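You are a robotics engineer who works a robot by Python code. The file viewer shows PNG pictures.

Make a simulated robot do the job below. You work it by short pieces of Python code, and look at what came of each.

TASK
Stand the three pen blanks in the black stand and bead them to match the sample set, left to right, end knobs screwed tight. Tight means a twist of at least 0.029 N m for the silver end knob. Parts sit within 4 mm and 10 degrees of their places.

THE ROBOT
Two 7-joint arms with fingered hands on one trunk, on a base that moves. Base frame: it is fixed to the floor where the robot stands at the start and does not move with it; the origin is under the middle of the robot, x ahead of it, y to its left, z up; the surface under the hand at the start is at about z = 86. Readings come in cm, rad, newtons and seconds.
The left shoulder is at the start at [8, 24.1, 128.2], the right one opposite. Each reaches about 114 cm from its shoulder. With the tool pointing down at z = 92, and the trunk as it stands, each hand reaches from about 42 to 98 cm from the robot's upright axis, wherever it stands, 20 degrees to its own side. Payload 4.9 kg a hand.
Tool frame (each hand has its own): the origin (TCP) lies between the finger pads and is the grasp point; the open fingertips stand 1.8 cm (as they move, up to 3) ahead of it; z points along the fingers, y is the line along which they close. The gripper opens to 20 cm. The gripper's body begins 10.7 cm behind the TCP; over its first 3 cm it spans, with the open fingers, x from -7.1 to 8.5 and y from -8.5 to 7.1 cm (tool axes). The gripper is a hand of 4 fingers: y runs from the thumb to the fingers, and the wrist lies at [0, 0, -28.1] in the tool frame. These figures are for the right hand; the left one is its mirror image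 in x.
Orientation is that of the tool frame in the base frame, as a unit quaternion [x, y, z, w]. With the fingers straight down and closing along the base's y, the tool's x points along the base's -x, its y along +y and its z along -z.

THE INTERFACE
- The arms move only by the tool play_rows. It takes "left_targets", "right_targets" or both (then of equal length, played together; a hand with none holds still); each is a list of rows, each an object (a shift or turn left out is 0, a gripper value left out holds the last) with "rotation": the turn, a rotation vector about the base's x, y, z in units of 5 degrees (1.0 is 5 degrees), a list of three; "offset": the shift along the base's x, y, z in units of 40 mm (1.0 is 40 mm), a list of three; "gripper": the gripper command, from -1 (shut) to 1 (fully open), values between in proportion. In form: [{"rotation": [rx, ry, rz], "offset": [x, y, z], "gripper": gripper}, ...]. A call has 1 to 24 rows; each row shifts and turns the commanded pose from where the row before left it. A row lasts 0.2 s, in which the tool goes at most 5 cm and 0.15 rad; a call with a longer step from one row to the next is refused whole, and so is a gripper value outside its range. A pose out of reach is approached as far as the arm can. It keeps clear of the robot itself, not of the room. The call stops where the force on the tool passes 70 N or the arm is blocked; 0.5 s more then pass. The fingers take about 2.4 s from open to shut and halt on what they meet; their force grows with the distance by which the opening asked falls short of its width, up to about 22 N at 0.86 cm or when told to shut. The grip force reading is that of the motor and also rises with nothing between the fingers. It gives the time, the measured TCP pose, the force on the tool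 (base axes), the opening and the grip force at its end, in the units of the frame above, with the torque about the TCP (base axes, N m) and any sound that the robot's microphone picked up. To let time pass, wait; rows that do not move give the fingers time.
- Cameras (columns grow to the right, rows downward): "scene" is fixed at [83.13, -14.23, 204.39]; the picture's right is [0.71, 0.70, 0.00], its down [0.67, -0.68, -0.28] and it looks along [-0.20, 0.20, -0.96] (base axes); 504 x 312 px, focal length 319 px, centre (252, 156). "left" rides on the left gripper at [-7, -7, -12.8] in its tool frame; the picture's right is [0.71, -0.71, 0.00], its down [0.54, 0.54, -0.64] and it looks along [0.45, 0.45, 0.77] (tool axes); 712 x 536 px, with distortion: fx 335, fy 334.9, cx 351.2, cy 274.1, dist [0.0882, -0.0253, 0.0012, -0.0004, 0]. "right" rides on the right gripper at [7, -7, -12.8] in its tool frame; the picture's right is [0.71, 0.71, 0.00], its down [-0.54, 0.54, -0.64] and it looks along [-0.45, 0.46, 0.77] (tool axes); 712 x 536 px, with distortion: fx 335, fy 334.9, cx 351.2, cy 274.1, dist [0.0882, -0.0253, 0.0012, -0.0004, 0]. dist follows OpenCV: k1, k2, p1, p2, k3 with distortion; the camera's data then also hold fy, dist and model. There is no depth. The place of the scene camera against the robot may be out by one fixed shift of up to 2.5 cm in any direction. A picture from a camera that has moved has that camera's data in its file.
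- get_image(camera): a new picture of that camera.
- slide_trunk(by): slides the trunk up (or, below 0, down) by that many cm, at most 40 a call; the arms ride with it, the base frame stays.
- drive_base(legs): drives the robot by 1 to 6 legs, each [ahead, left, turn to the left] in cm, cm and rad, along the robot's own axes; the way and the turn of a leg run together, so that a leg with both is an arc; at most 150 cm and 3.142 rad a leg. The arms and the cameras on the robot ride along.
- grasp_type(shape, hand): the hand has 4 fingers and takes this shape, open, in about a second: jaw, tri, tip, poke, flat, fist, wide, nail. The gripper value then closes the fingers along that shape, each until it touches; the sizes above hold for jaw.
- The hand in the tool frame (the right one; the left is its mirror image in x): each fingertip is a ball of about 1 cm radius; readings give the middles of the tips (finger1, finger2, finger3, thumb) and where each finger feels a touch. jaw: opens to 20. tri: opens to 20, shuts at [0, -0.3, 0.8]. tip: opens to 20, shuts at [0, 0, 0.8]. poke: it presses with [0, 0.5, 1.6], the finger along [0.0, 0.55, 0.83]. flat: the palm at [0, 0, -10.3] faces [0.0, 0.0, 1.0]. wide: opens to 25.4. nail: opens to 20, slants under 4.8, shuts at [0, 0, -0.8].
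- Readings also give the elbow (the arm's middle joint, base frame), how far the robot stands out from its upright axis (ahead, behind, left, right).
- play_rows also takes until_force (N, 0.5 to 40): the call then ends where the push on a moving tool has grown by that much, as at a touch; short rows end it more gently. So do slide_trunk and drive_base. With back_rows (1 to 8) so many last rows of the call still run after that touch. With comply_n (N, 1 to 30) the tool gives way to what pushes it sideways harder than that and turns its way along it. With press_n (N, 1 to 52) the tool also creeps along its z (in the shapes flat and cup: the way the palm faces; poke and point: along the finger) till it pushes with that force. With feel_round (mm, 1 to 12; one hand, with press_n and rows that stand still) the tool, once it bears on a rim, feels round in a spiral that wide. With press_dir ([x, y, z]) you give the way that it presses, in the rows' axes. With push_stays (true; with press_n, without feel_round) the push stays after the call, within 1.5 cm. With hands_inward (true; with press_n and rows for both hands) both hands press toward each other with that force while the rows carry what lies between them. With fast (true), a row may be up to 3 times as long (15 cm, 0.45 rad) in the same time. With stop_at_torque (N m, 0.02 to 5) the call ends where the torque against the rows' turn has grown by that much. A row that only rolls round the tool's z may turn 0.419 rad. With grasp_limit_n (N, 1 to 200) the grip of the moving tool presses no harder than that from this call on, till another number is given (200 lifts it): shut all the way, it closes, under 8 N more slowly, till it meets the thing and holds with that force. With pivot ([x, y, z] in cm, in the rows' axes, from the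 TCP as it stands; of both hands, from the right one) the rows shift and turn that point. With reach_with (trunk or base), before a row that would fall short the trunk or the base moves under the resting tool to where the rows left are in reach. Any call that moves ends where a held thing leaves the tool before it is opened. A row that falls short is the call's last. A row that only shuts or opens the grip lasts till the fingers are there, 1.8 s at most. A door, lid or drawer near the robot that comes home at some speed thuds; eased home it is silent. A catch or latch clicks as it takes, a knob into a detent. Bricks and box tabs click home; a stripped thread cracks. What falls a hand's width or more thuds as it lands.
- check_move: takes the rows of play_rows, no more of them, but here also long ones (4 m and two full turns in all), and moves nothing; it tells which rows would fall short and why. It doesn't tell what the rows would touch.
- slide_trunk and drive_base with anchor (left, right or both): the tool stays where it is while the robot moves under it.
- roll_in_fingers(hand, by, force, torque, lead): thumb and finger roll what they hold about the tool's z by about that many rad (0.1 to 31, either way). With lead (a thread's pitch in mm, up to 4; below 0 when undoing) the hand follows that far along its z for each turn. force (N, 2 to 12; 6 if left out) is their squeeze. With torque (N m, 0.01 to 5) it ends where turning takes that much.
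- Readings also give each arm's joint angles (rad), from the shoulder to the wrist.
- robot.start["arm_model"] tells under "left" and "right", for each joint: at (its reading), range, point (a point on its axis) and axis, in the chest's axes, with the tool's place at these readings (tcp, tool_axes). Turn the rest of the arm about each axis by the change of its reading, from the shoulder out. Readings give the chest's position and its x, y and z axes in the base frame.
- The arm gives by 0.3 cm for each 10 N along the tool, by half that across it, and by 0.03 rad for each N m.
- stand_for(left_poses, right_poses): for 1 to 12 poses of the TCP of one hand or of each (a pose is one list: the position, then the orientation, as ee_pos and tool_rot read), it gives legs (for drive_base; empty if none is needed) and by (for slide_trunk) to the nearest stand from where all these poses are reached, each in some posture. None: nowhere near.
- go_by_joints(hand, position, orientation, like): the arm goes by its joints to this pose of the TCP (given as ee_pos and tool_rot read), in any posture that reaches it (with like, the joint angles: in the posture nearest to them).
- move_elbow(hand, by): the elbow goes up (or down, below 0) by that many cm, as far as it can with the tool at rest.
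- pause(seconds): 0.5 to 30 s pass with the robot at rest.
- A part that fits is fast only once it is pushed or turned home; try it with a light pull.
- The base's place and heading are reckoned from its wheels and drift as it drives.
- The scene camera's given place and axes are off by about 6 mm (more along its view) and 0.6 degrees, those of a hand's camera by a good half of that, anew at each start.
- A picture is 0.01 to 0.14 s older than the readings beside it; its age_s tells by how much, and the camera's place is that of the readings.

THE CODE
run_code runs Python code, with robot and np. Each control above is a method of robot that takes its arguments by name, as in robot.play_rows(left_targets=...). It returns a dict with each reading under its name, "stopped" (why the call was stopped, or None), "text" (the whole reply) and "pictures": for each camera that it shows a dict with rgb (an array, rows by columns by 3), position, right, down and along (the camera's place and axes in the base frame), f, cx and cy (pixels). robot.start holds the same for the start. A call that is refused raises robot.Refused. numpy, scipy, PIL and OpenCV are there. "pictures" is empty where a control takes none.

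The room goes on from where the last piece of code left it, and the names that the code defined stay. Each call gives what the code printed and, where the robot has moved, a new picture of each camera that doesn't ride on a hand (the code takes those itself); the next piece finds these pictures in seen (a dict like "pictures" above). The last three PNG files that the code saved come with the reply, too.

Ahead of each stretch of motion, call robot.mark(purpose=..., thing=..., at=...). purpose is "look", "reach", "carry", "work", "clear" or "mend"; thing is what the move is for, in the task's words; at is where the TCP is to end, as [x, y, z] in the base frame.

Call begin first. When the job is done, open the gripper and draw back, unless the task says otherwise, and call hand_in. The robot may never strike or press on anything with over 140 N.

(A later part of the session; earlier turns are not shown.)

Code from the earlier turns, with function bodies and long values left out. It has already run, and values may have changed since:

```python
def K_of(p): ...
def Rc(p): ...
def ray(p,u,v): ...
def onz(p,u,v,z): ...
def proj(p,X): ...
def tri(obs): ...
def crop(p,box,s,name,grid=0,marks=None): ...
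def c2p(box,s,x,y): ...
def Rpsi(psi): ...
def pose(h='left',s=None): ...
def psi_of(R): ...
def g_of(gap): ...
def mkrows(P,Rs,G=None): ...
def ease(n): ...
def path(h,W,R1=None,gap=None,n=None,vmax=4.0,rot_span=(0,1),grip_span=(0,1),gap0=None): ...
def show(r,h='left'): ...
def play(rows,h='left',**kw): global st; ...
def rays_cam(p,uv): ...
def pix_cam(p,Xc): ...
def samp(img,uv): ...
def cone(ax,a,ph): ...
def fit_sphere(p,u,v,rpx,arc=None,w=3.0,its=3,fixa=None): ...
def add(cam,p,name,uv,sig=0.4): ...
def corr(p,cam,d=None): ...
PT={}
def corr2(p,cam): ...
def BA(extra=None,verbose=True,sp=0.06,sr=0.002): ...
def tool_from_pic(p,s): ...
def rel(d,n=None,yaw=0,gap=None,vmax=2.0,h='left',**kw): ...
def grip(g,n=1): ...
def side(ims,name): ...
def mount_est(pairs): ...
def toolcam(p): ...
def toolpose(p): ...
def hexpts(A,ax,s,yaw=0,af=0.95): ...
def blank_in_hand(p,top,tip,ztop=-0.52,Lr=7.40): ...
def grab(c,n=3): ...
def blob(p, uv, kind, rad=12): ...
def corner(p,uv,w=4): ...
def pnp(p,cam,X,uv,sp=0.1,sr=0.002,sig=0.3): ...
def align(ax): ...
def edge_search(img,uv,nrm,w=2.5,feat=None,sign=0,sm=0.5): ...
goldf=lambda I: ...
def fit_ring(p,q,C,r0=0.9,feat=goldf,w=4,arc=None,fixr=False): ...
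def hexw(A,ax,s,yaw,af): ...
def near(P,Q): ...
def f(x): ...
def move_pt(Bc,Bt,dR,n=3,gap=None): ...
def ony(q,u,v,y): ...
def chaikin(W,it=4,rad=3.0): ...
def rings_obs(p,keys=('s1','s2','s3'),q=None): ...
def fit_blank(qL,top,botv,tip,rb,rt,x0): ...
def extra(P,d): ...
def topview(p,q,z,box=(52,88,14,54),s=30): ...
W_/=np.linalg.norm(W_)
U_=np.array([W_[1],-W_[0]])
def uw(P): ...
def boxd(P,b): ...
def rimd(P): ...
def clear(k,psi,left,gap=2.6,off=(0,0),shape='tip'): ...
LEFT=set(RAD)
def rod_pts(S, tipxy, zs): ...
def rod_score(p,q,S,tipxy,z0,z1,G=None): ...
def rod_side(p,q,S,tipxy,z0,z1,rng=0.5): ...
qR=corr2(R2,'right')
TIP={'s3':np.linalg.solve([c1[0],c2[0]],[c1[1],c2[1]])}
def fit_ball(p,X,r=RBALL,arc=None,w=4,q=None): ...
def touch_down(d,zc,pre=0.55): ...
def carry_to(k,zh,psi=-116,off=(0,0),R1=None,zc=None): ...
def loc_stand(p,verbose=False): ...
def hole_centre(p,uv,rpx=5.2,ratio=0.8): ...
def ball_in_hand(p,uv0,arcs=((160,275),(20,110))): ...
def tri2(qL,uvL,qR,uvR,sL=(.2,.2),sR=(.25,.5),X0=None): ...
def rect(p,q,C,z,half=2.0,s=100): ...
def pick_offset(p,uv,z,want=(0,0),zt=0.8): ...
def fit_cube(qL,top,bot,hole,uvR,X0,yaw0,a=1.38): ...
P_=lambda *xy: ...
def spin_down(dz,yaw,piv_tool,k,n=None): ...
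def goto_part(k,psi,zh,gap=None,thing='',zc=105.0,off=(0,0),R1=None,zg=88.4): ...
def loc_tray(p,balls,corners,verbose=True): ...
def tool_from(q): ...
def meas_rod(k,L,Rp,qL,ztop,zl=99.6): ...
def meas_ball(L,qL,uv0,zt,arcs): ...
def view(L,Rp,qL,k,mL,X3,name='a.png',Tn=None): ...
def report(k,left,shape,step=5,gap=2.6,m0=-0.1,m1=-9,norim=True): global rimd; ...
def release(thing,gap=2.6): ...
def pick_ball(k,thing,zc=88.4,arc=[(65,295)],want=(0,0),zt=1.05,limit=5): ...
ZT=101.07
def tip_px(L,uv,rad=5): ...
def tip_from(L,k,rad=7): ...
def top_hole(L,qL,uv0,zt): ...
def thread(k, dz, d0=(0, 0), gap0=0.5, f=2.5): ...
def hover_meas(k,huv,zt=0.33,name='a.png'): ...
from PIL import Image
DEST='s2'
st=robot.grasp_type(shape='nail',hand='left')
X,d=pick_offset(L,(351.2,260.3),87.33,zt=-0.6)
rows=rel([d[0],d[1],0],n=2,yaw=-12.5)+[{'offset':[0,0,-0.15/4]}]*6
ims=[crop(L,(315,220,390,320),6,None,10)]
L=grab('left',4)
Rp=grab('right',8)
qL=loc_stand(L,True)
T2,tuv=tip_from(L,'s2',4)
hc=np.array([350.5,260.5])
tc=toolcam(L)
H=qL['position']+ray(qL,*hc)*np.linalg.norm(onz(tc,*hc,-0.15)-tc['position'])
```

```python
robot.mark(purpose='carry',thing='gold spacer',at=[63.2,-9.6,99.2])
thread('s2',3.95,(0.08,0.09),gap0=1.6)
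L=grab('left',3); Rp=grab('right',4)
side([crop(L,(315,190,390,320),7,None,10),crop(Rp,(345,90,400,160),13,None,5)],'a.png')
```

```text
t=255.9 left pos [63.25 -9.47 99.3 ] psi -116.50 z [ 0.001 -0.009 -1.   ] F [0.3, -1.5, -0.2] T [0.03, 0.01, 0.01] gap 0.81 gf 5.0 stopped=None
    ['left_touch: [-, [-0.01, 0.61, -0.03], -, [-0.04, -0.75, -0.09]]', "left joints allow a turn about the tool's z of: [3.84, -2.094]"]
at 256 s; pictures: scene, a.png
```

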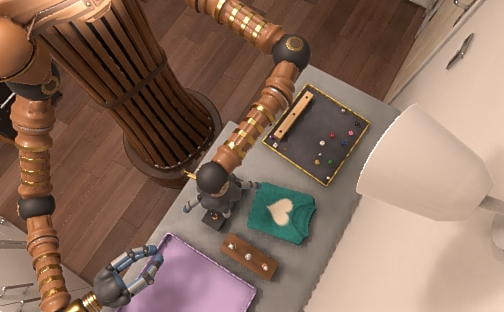

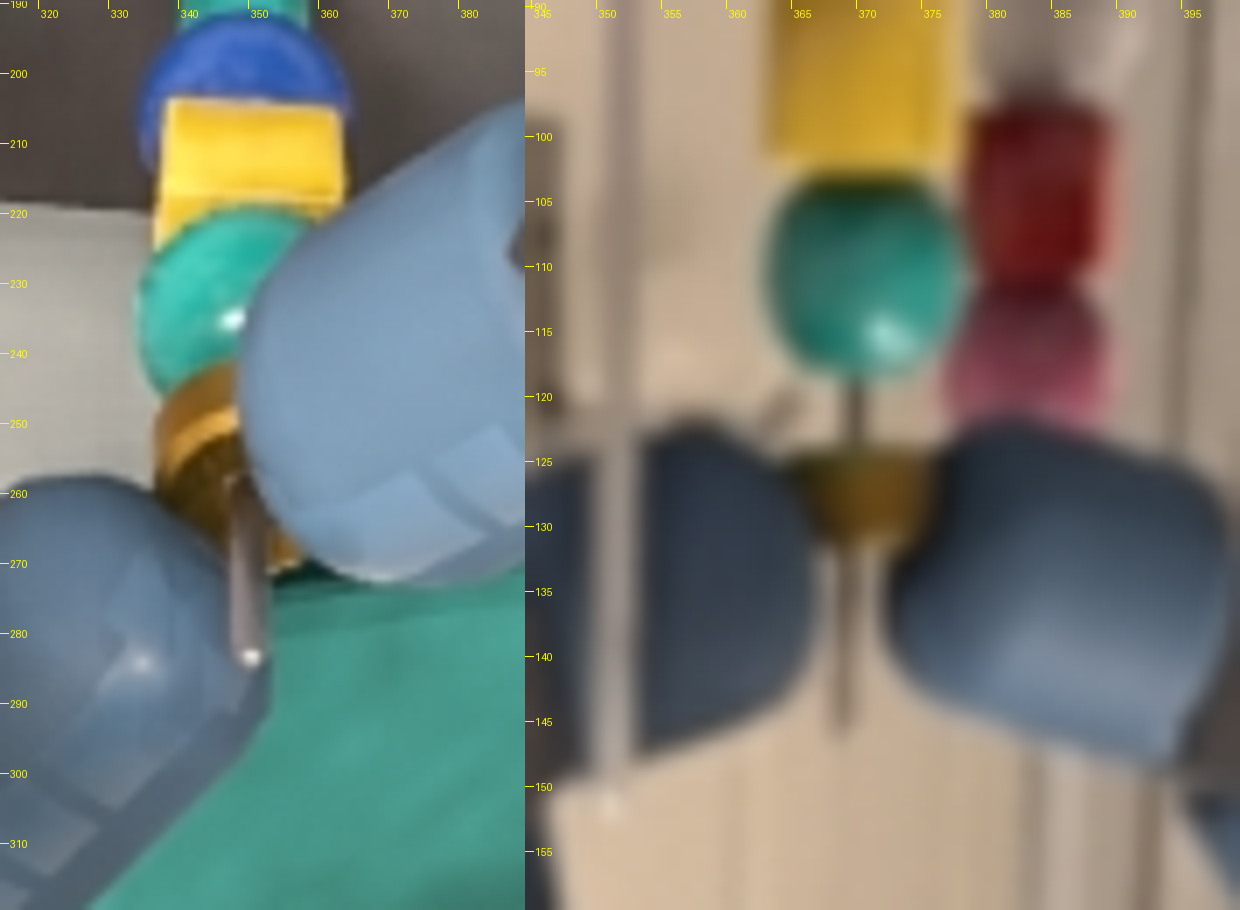

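```python
release('gold spacer',2.6)
L=grab('left',3); Rp=grab('right',4)
TIP['s2']=np.array([63.25,-9.55]); T,uv=tip_from(L,'s2',7); TIP['s2']=T
ims=[crop(L,(315,190,390,320),7,None,10,marks=[uv]),crop(Rp,(345,90,400,160),13,None,5,marks=proj(qR,np.r_[T,ZT]))]
side(ims,'b.png')
p,R=pose()
robot.mark(purpose='reach',thing='white round bead',at=[73.0,32.85,88.4])
play(path('left',[[p[0],p[1],103.5],[p[0]+0.5,p[1]+3,105.8],[p[0]+1.4,p[1]+7,106]],-110,vmax=3.5,rot_span=(0.5,1)))
st=robot.grasp_type(shape='tip',hand='left'); show(st)
goto_part('white1',-93,91.8,gap=2.5,thing='white round bead',zc=104)
L=grab('left',3); L77=L
c,E,e=fit_ball(L,PT['white1'],arc=[(65,295)]); X,d=pick_offset(L,c,87.35,zt=1.05); print(c,e,X,d)
crop(L,(290,160,420,290),6,'a.png',10,marks=np.r_[E[::4],[c]])
```

```text
t=257.4 left pos [63.29 -9.51 99.29] psi -116.50 z [ 0.001 -0.009 -1.   ] F [0.5, -0.9, 0.1] T [0.03, -0.02, 0.0] gap 2.58 gf 0.1 stopped=None
    ['left_mean force: [-0.03, 0.08, -0.16]', 'right_mean force: [0.02, -0.15, -0.08]', "left joints allow a turn about the tool's z of: [3.84, -2.094]"]
tip px [350.932 282.901] 70 [ 63.255  -9.598 101.07 ] right px [368.978 146.006]
t=259.4 left pos [ 64.72  -2.43 105.88] psi -109.79 z [-0.001  0.009 -1.   ] F [-0.7, 1.2, -1.0] T [0.05, -0.04, 0.02] gap 2.59 gf 0.0 stopped=None
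    ["left joints allow a turn about the tool's z of: [3.84, -1.92]"]
t=260.3 left pos [ 64.71  -2.42 105.88] psi -109.95 z [-0.001  0.009 -1.   ] F [0.0, -0.3, 0.8] T [0.0, 0.02, 0.0] gap 19.4 gf 0.0 stopped=None
16
t=264.7 left pos [72.96 32.69 91.94] psi -92.84 z [ 0.004 -0.002 -1.   ] F [-1.0, 0.6, -0.1] T [-0.05, 0.0, 0.0] gap 2.42 gf 0.2 stopped=None
    ["left joints allow a turn about the tool's z of: [3.665, -2.443]"]
[352.129 213.725] 0.10921449444291936 [73.004 32.75  87.35 ] [ 0.049  0.2   -3.47 ]
at 265 s; pictures: scene, b.png, a.png
```

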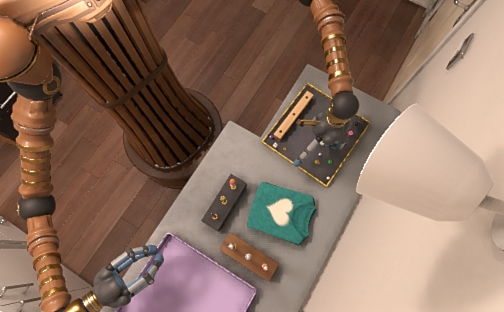

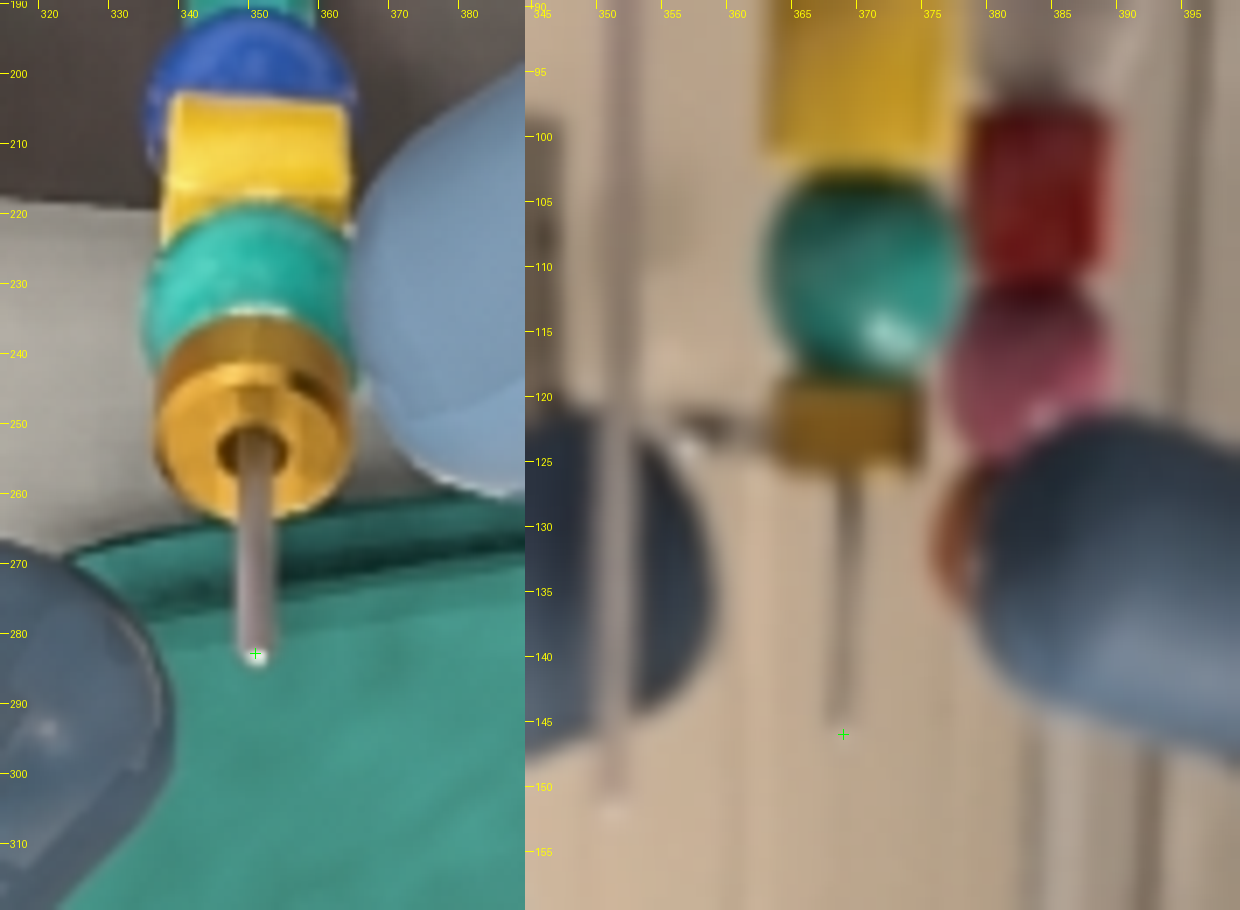

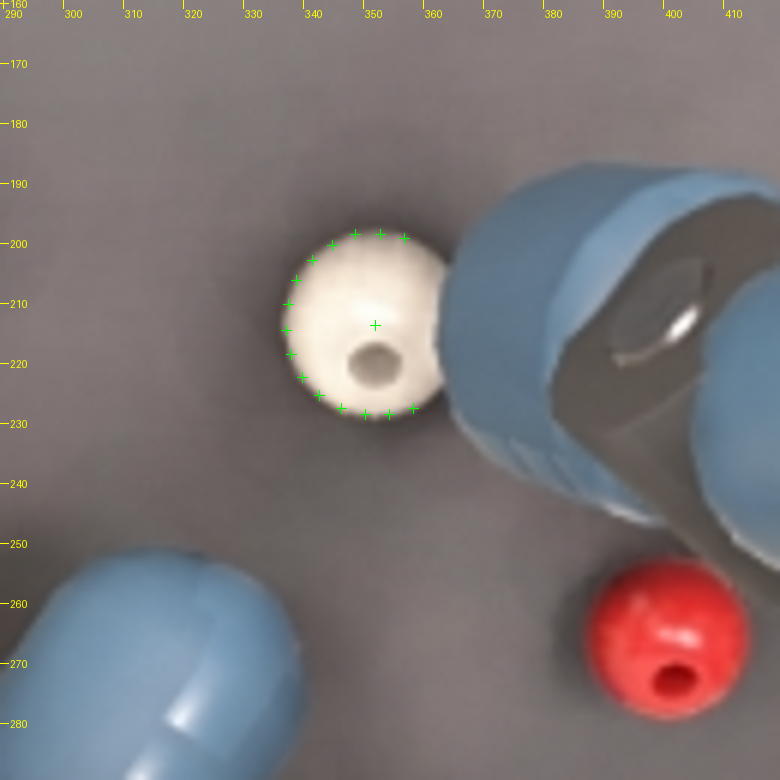

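```python
DEST='s2'
L=pick_ball('white1','white round bead')
if L is not None and 1.0<st['left_finger_gap']<1.7:
    import shutil; shutil.copy('a.png','b.png')
    carry_to('s2',104.6)
    L,Rp,qL,T2,H=hover_meas('s2',(353,253),zt=0.4)
```

```text
fit [352.127 213.732] 0.11 [73.004 32.75  87.35 ] map [73.033 32.854 87.336] d [ 0.049  0.201 -3.47 ]
t=267.3 left pos [73.   33.04 88.45] psi -92.84 z [ 0.004 -0.002 -1.   ] F [0.3, -0.7, 0.7] T [0.03, 0.02, 0.02] gap 2.54 gf 0.0 stopped=stopped in row 7 (left hand): the force on the tool changed by as much as was asked; the commanded pose now lies on the row's line, as far along as the tool got
    ["left joints allow a turn about the tool's z of: [3.665, -2.618]", "stopped in row 7 (left hand): the force on the tool changed by as much as was asked; the commanded pose now lies on the row's line, as far along as the tool got"]
t=268.6 left pos [72.99 33.02 88.45] psi -92.84 z [ 0.004 -0.002 -1.   ] F [0.3, 0.9, 0.3] T [0.01, 0.01, -0.03] gap 1.2 gf 4.8 stopped=None
    ['left_mean force: [0.11, 0.02, 0.68]', 'left_touch: [-, [0.02, 0.88, 1.03], -, [-0.11, -0.78, 1.04]]', 'right_mean force: [0.03, -0.02, 0.15]', "left joints allow a turn about the tool's z of: [3.665, -2.618]"]
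t=269.6 left pos [73.15 32.98 91.19] psi -92.84 z [ 0.004 -0.002 -1.   ] F [-0.2, -0.2, 0.3] T [-0.02, 0.0, 0.0] gap 1.13 gf 4.7 stopped=None
    ['left_touch: [-, [0.0, 0.82, 0.99], -, [-0.12, -0.75, 1.01]]', "left joints allow a turn about the tool's z of: [3.665, -2.443]"]
t=274.4 left pos [ 63.11  -9.47 104.4 ] psi -115.99 z [-0.006 -0.006 -1.   ] F [0.6, 0.7, -0.4] T [0.0, 0.01, 0.03] gap 1.13 gf 4.2 stopped=None
    ['left_touch: [-, [-0.06, 0.8, 1.03], -, [-0.14, -0.77, 1.05]]', "left joints allow a turn about the tool's z of: [3.84, -2.269]"]
loc 6 shift [-0.115 -0.029  0.019] rms 0.31
tip px [350.582 226.52 ] 23 [ 63.334  -9.494 101.07 ] right px [368.33  145.919]
hole [349.754 250.705] [ 62.944  -9.668 103.992] d(old tip) [0.31 0.07] d(new tip) [0.39  0.173] gap 1.3624676221244982
at 274 s; pictures: scene, b.png, a.png
```

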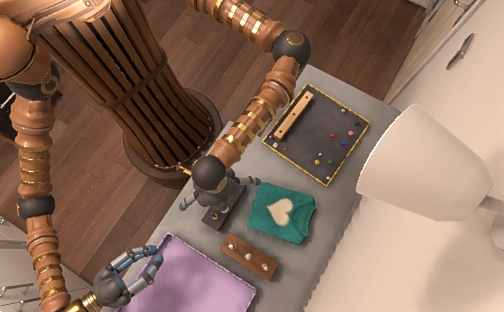

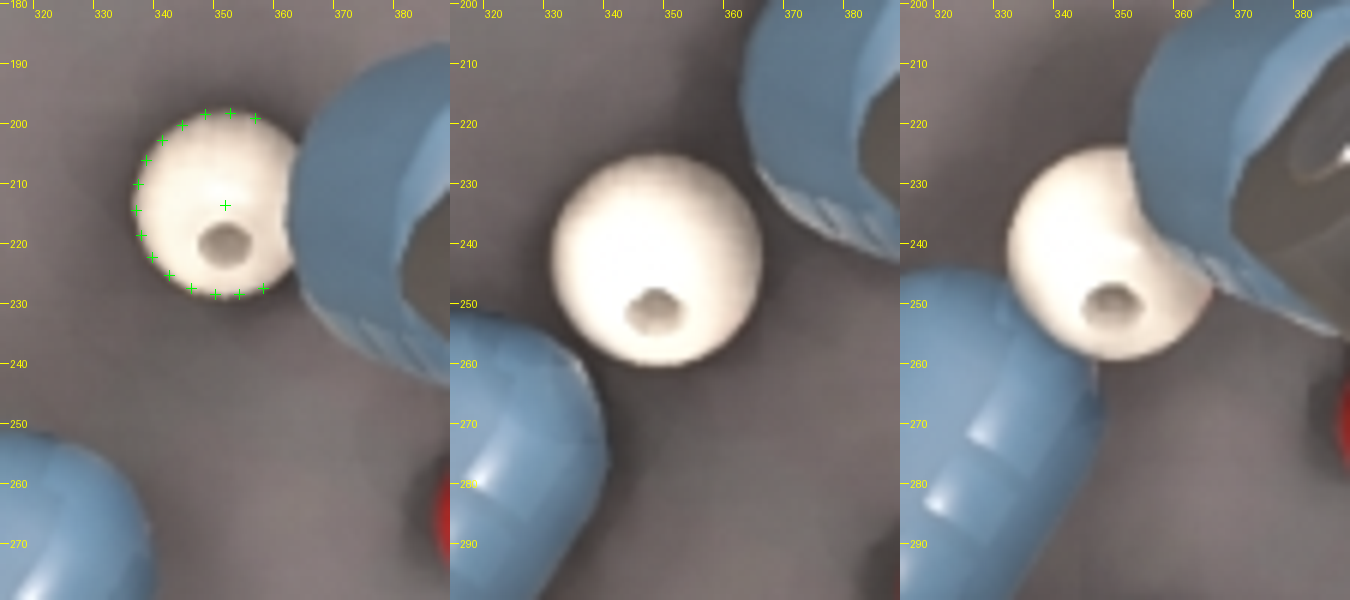

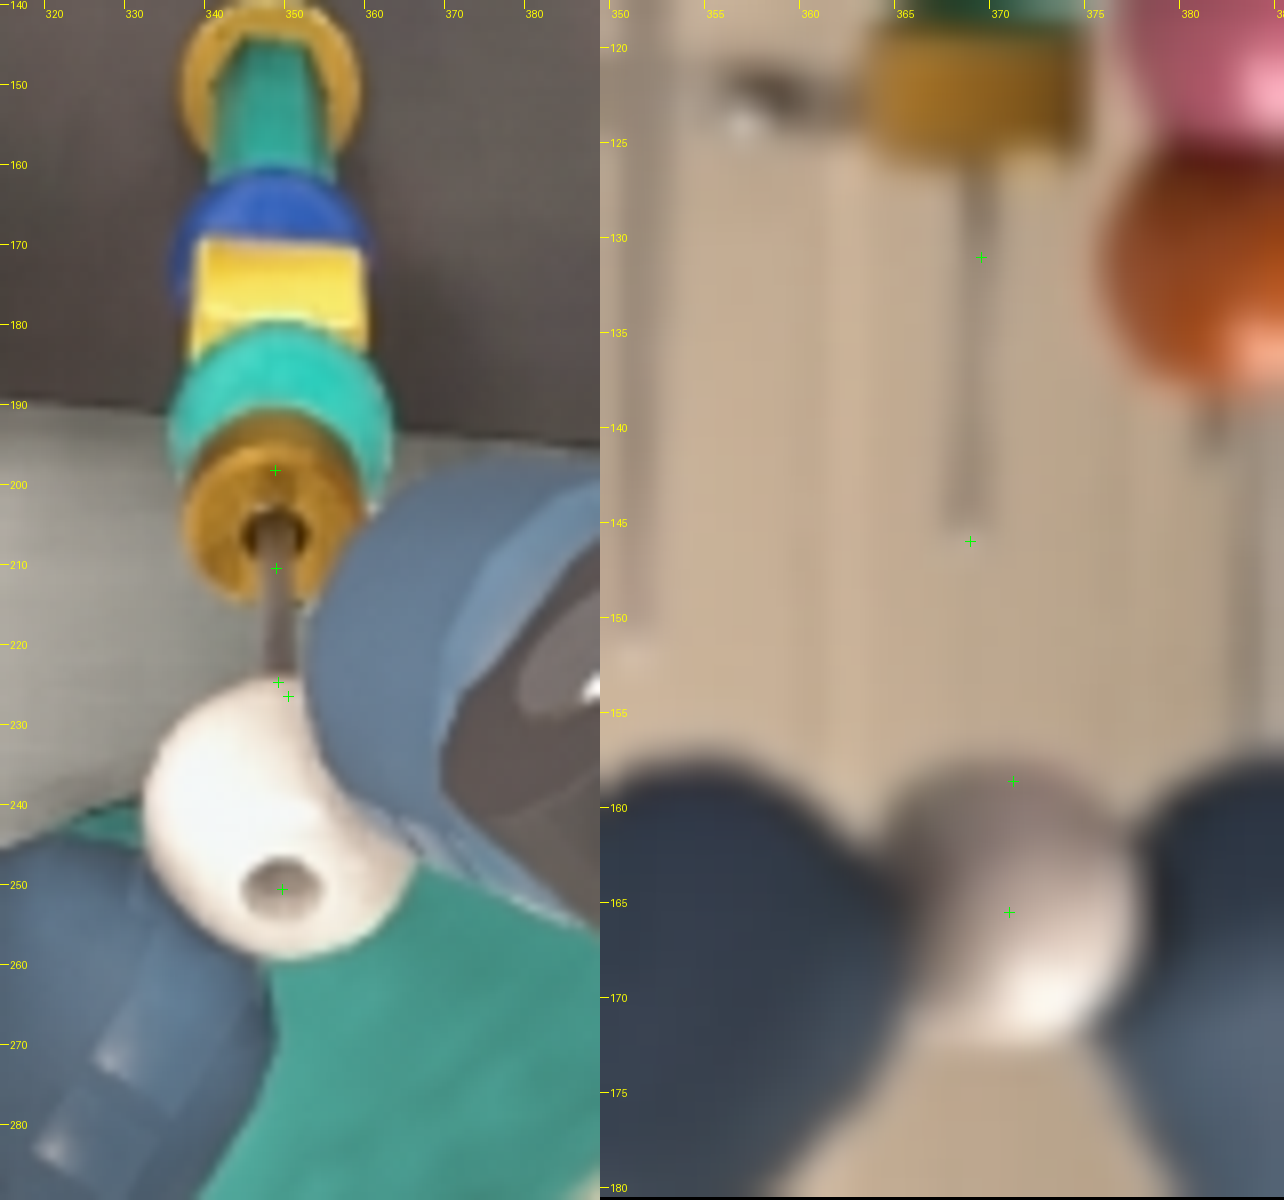

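```python
robot.mark(purpose='carry',thing='white round bead',at=[63.35,-9.45,101.35])
thread('s2',3.05,(0.27,0.05),gap0=1.3)
L=grab('left',3); Rp=grab('right',4)
side([crop(L,(315,190,390,320),7,None,10),crop(Rp,(345,100,400,170),13,None,5)],'a.png')
```

```text
t=276.6 left pos [ 63.49  -9.43 101.47] psi -115.99 z [-0.007 -0.004 -1.   ] F [0.2, 0.7, 0.0] T [-0.01, 0.01, 0.0] gap 1.13 gf 5.0 stopped=None
    ['left_touch: [-, [-0.04, 0.79, 1.01], -, [-0.09, -0.83, 0.97]]', "left joints allow a turn about the tool's z of: [3.84, -2.094]"]
at 277 s; pictures: scene, a.png
```

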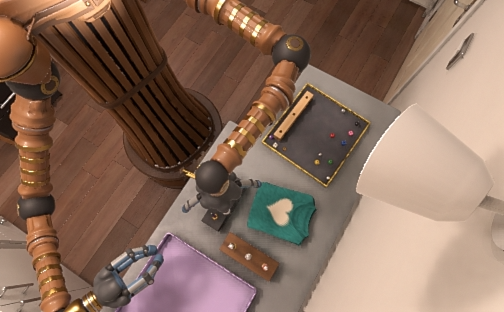

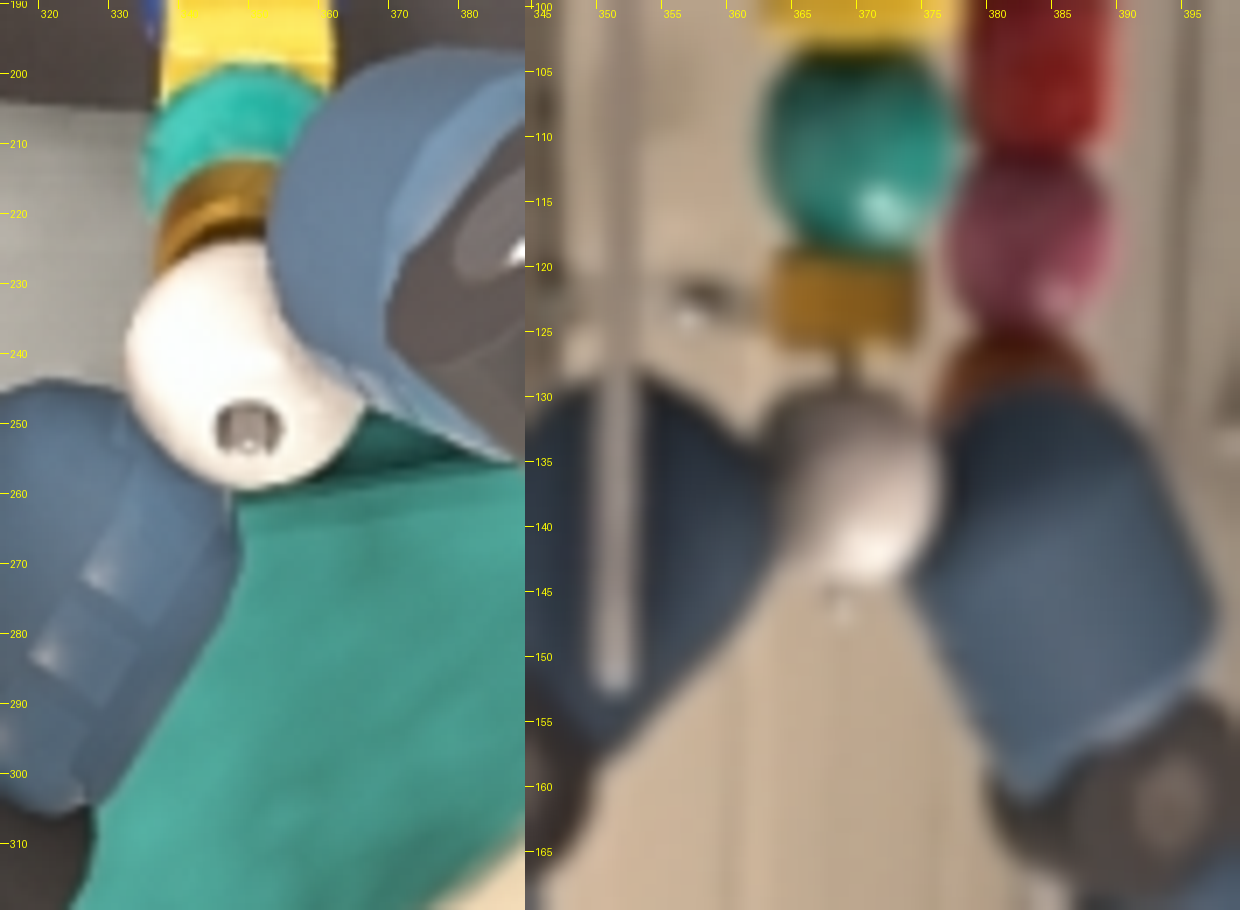

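```python
release('white round bead',2.6)
L=grab('left',3); Rp=grab('right',4)
T,uv=tip_from(L,'s2',5); TIP['s2']=T
T1,uv1=tip_from(L,'s1',5)
ims=[crop(L,(315,190,390,320),7,None,10,marks=[uv]),crop(Rp,(345,100,400,170),13,None,5,marks=proj(qR,np.r_[T,ZT]))]
side(ims,'b.png')
goto_part('purple',-154,92.8,gap=2.4,thing='purple round bead')
L=grab('left',4); L78=L
Image.fromarray(L['rgb']).resize((1424,1072)).save('a.png')
```

```text
t=278.1 left pos [ 63.49  -9.42 101.49] psi -115.99 z [-0.006 -0.006 -1.   ] F [-0.4, 0.5, -1.2] T [-0.01, -0.02, -0.01] gap 2.66 gf 0.1 stopped=None
    ['left_mean force: [-0.28, 0.11, -0.03]', 'right_mean force: [0.09, -0.06, 0.04]', "left joints allow a turn about the tool's z of: [3.84, -2.094]"]
tip px [345.897 252.587] 59 [ 63.346  -9.77  101.07 ] right px [368.13  146.135]
tip px [215.534 241.942] 55 [ 64.784 -15.709 101.07 ] right px [351.392 151.414]
15
t=281.8 left pos [57.25 20.73 92.83] psi -154.10 z [ 0.009 -0.002 -1.   ] F [-0.5, 0.2, -0.6] T [0.01, -0.03, 0.0] gap 2.38 gf 0.0 stopped=None
    ["left joints allow a turn about the tool's z of: [2.967, -2.967]"]
at 282 s; pictures: scene, b.png, a.png
```

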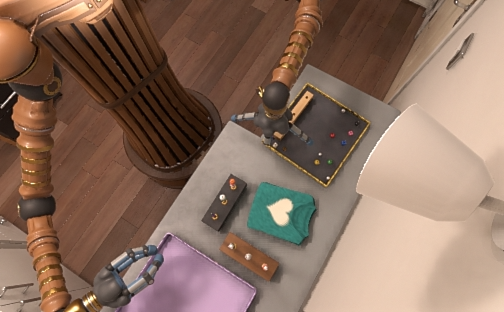

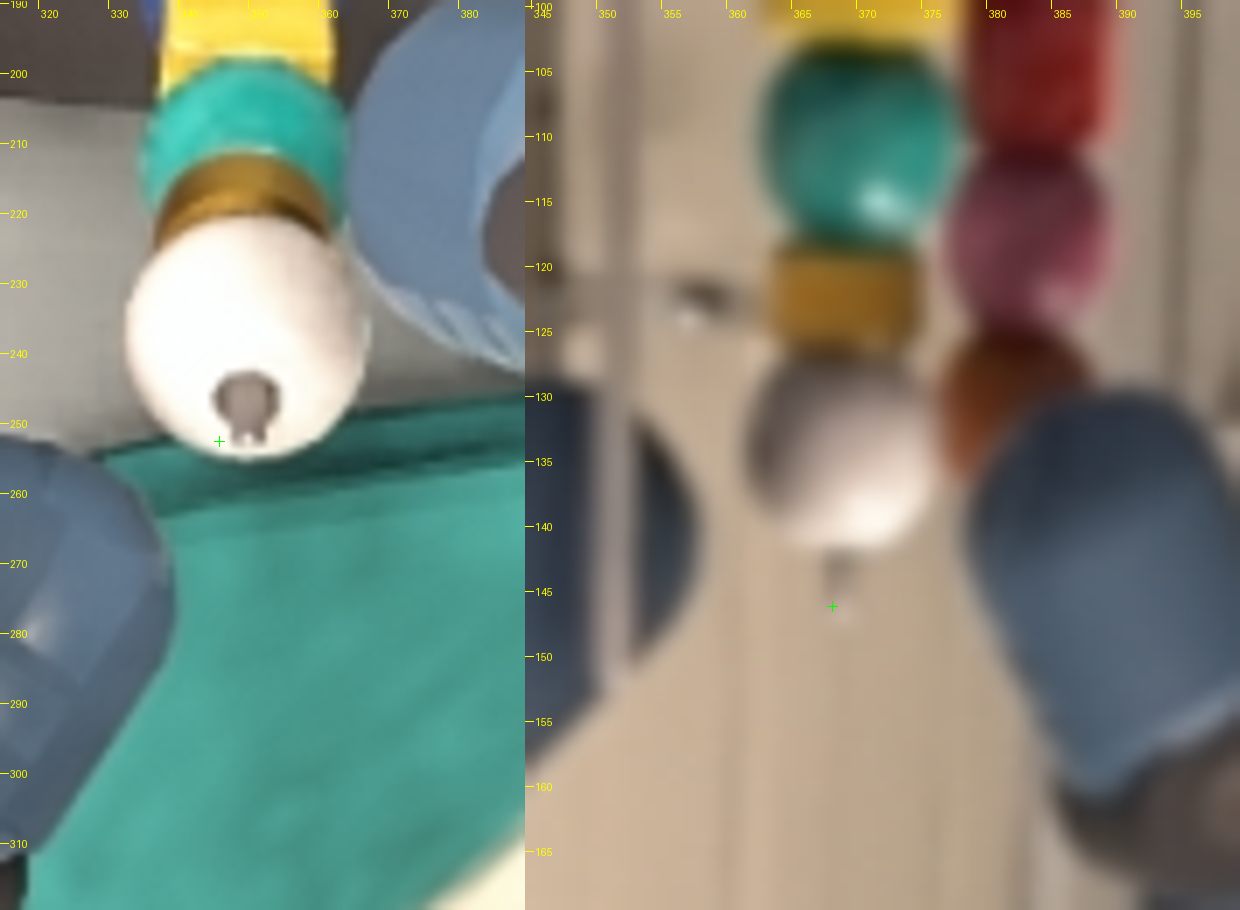

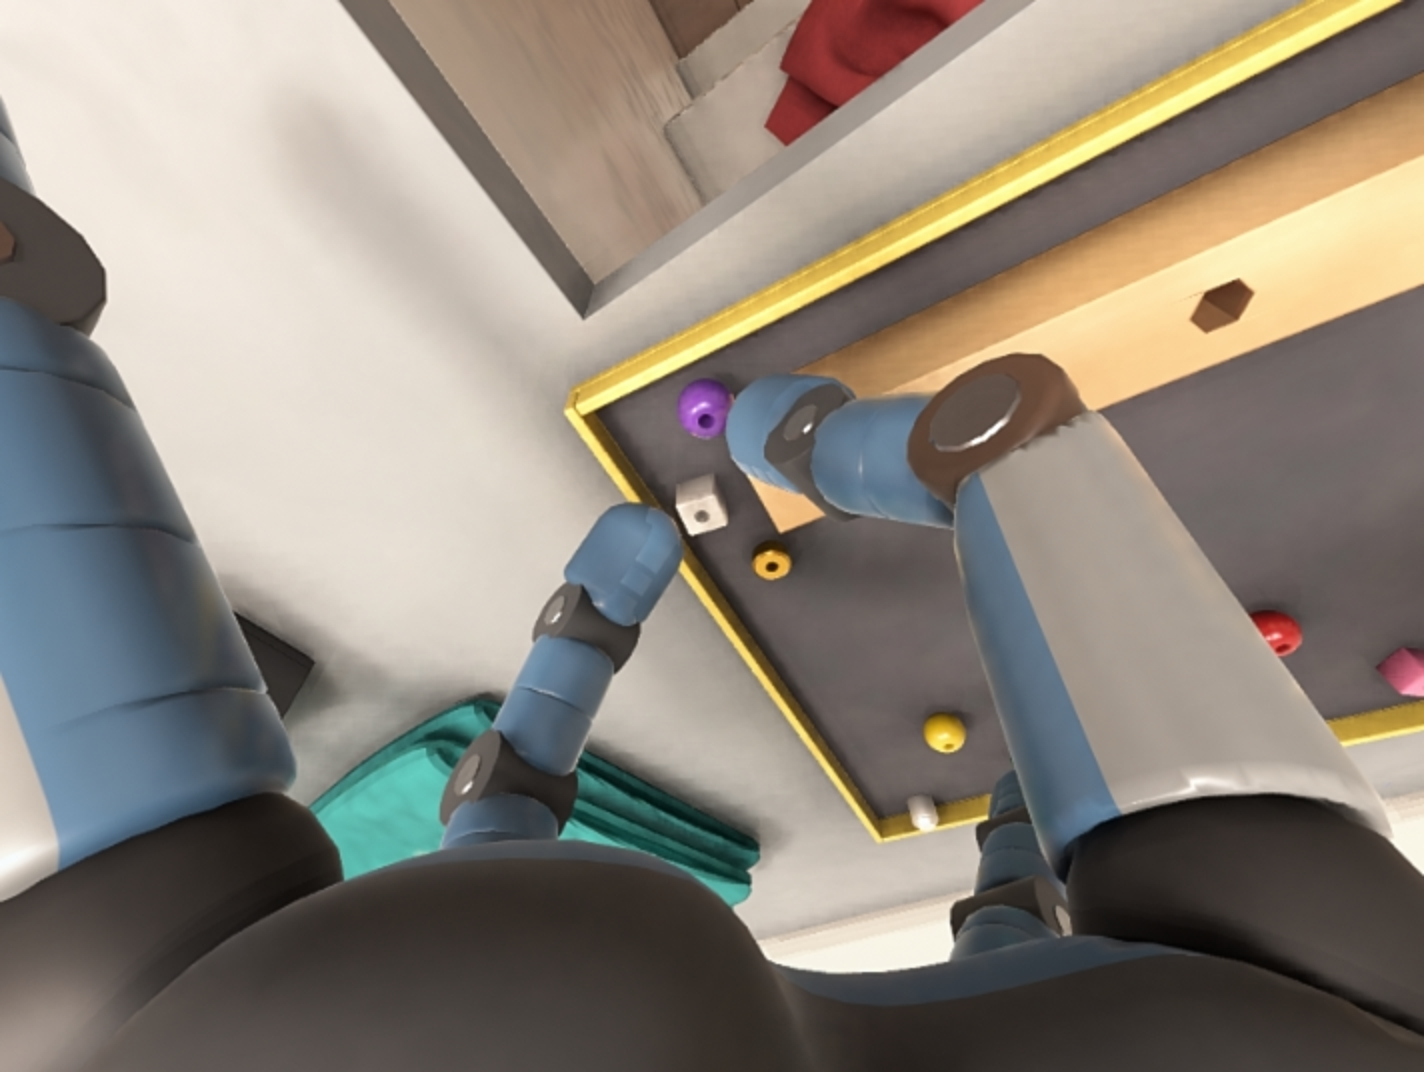

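```python
TIP['s2']=np.array([63.28,-9.58]); TIP['s1']=np.array([64.80,-15.72])
q=corr(L,'left')
O=PT['iNR'][:2]
def UW(u,w,z): return np.r_[O+u*U_[:2]+w*W_[:2],z]
c,E,e=fit_ball(L,PT['purple'],arc=[(65,295)]); X,d=pick_offset(L,c,87.35,zt=1.05); print(c,e,X,d,uw(X))
M=[UW(0,w,87.56) for w in np.arange(0,24,2.)]+[UW(2.09,w,86.6) for w in np.arange(4.03,24,2.)]+[UW(2.09,w,89.86) for w in np.arange(4.03,20,2.)]+[UW(u,0,87.56) for u in np.arange(0,12,2.)]+[UW(u,0,86.6) for u in np.arange(0,12,2.)]+[UW(5.09,4.03,89.86)]
crop(L,(270,100,520,300),6,'a.png',10,marks=np.r_[proj(q,np.array(M)),E[::4]])
print({k:v for k,v in st.items() if 'tip' in k or 'finger' in k})
```

```text
[353.884 204.524] 0.2651983793300745 [57.404 20.728 87.35 ] [ 0.17   0.206 -4.355] [1.685 3.388]
{'left_finger_gap': 2.38, 'left_fingertips': [[-14.58, -0.05, -1.3], [0.06, 2.08, 0.7], [14.66, 0.0, -1.28], [-0.02, -2.18, 0.79]], 'right_finger_gap': 1.92, 'right_fingertips': [[1.93, -0.02, 0.74], [0.07, 1.97, 0.72], [-2.07, 0.06, 0.7], [0.0, -1.92, 0.82]]}
at 282 s; pictures: a.png
```

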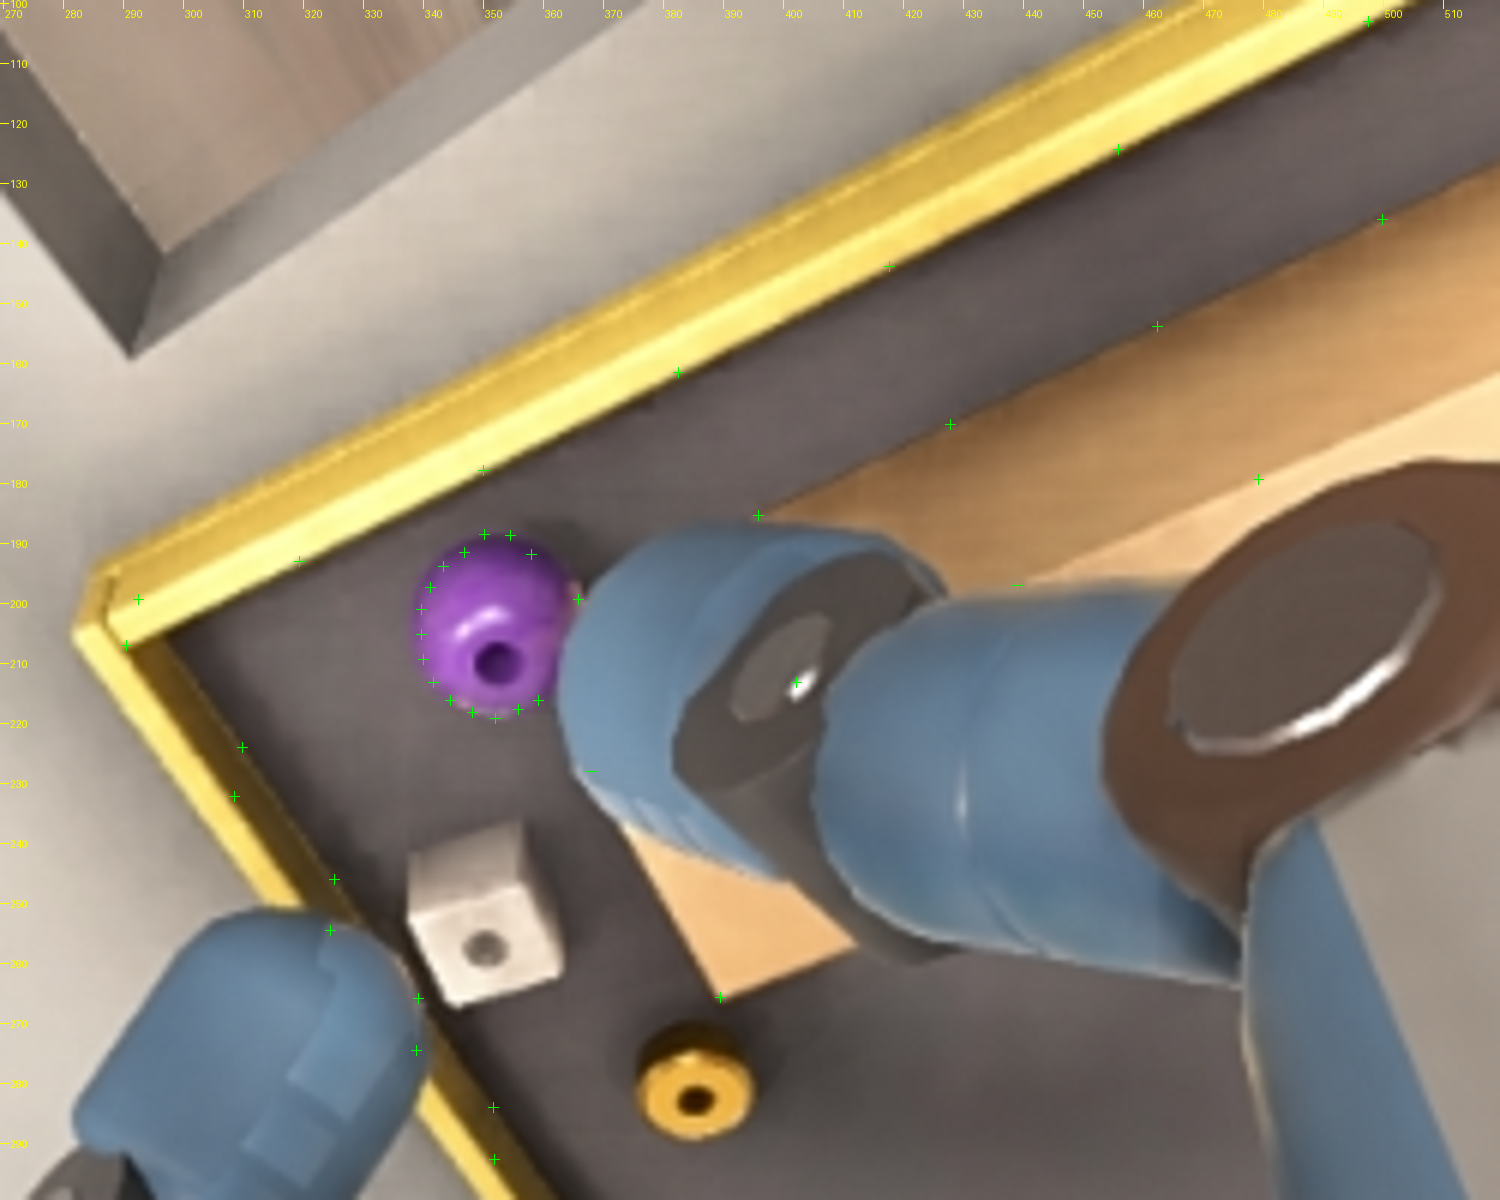

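```python
B=onz(q,352.4,210,88.12); print('bead',B,uw(B))
def tips_uw(L,q=None):
    Pt,Rt=toolpose(L); f=np.array(st['left_fingertips']); g=st['left_finger_gap']/2+1
    return [np.r_[uw(Pt+Rt.apply([0,s*g,0.8])),(Pt+Rt.apply([0,s*g,0.8]))[2]] for s in(-1,1)]
print(tips_uw(L))
Pt,Rt=toolpose(L); C=Pt+Rt.apply([0,0,0.8]); want=B[:2]+0.15*U_[:2]; d=want-C[:2]; print(d)
rows=rel([d[0],d[1],-1.0],n=2,yaw=2.3)+[{'offset':[0,0,-0.35/4]}]*5
play(rows,until_force=3)
L=grab('left',4); q=corr(L,'left'); print(tips_uw(L))
crop(L,(270,130,520,330),6,'a.png',10,marks=np.r_[proj(q,np.array(M)),proj(q,B)[None]])
```

```text
bead [57.308 20.66  88.12 ] [1.581 3.334]
[array([ 0.819,  5.296, 91.943]), array([ 2.151,  1.124, 91.966])]
[0.225 0.159]
t=284.3 left pos [57.46 20.69 90.01] psi -151.65 z [ 0.006  0.001 -1.   ] F [0.6, 0.0, 0.5] T [-0.03, 0.02, 0.01] gap 2.38 gf 0.1 stopped=None
    ["left joints allow a turn about the tool's z of: [3.142, -2.967]"]
[array([ 0.941,  5.435, 89.263]), array([ 2.444,  1.321, 89.273])]
at 284 s; pictures: scene, a.png
```

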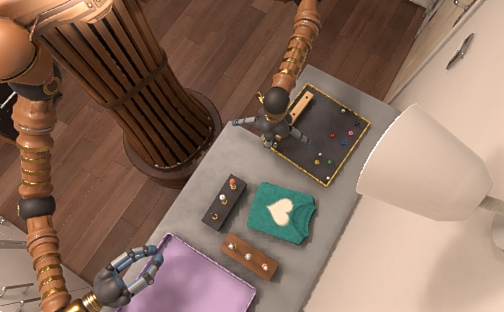

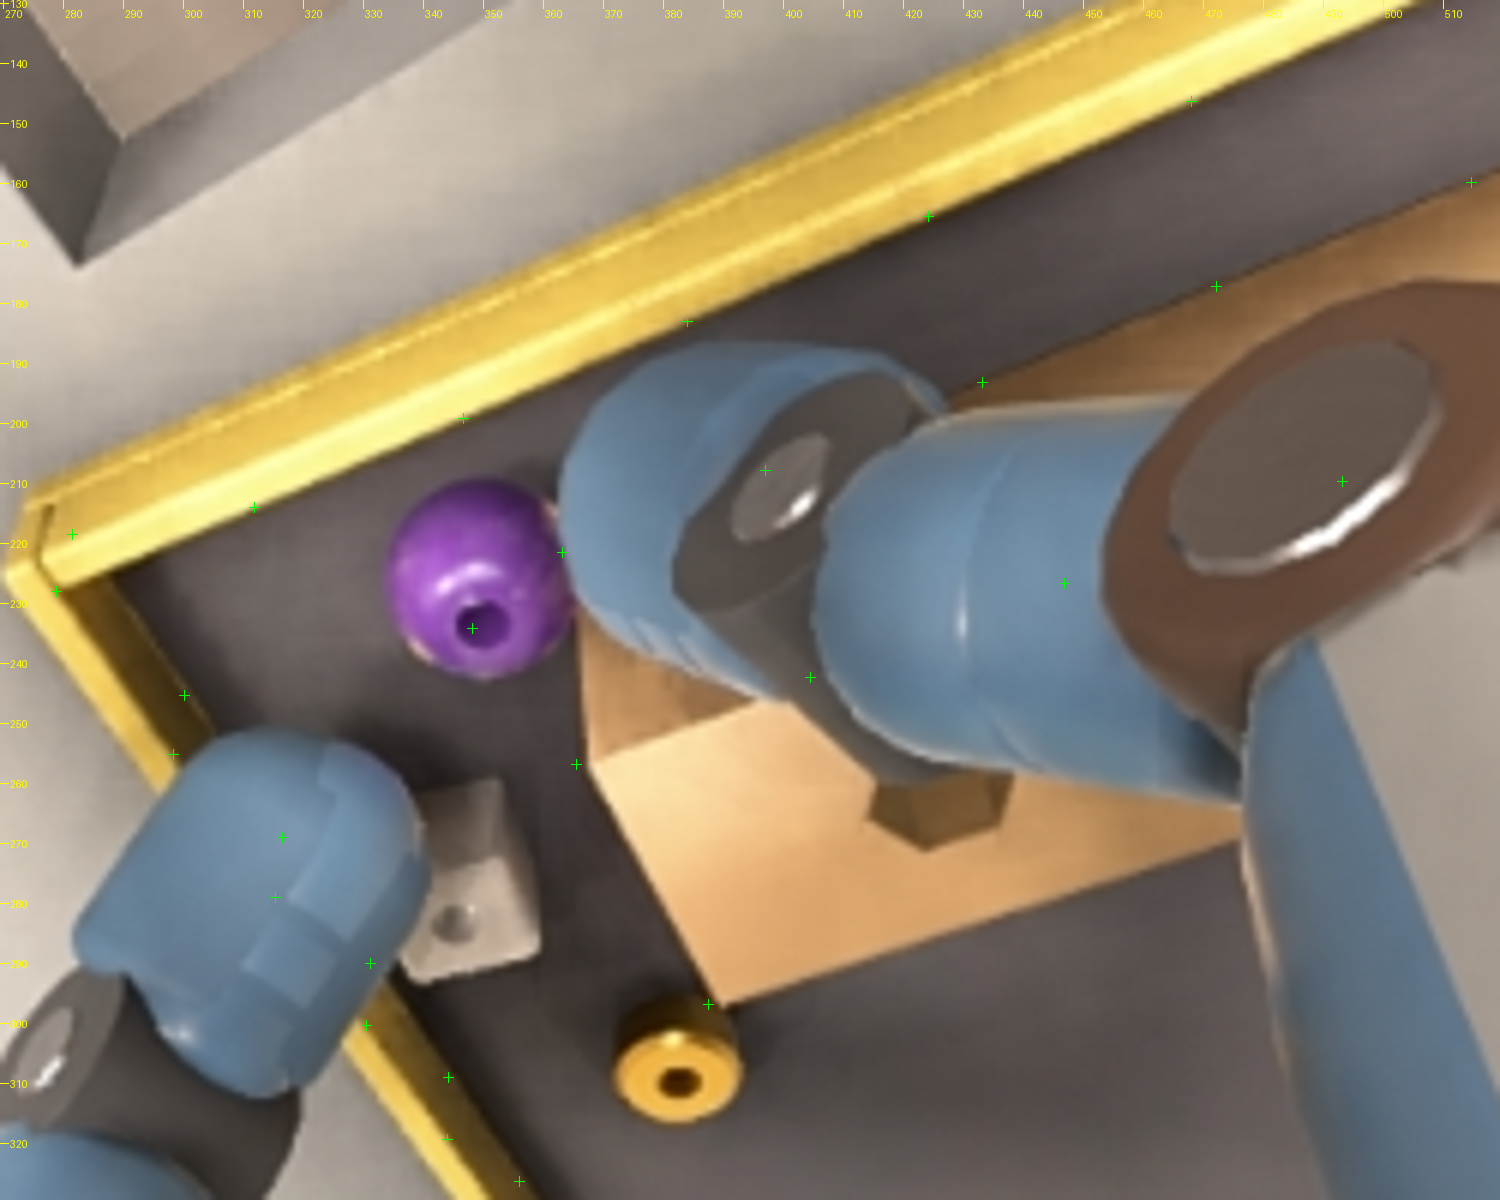

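```python
d=0.09*U_[:2]
rows=[{'offset':[d[0]/4,d[1]/4,-0.4/4]},{'offset':[0,0,-0.35/4]}]+[{'offset':[0,0,-0.2/4]}]*5
play(rows,until_force=3)
L=grab('left',4); q=corr(L,'left'); print(tips_uw(L))
crop(L,(270,150,470,330),6,'a.png',10,marks=np.r_[proj(q,np.array(M)),proj(q,B)[None]])
```

```text
t=286.5 left pos [57.54 20.76 88.43] psi -151.65 z [ 0.006  0.001 -1.   ] F [-1.1, -0.4, 0.6] T [-0.02, -0.02, -0.01] gap 2.38 gf 0.1 stopped=stopped in row 7 (left hand): the force on the tool changed by as much as was asked; the commanded pose now lies on the row's line, as far along as the tool got
    ["left joints allow a turn about the tool's z of: [3.142, -3.142]", "stopped in row 7 (left hand): the force on the tool changed by as much as was asked; the commanded pose now lies on the row's line, as far along as the tool got"]
[array([ 1.134,  5.512, 87.587]), array([ 2.646,  1.401, 87.597])]
at 286 s; pictures: scene, a.png
```

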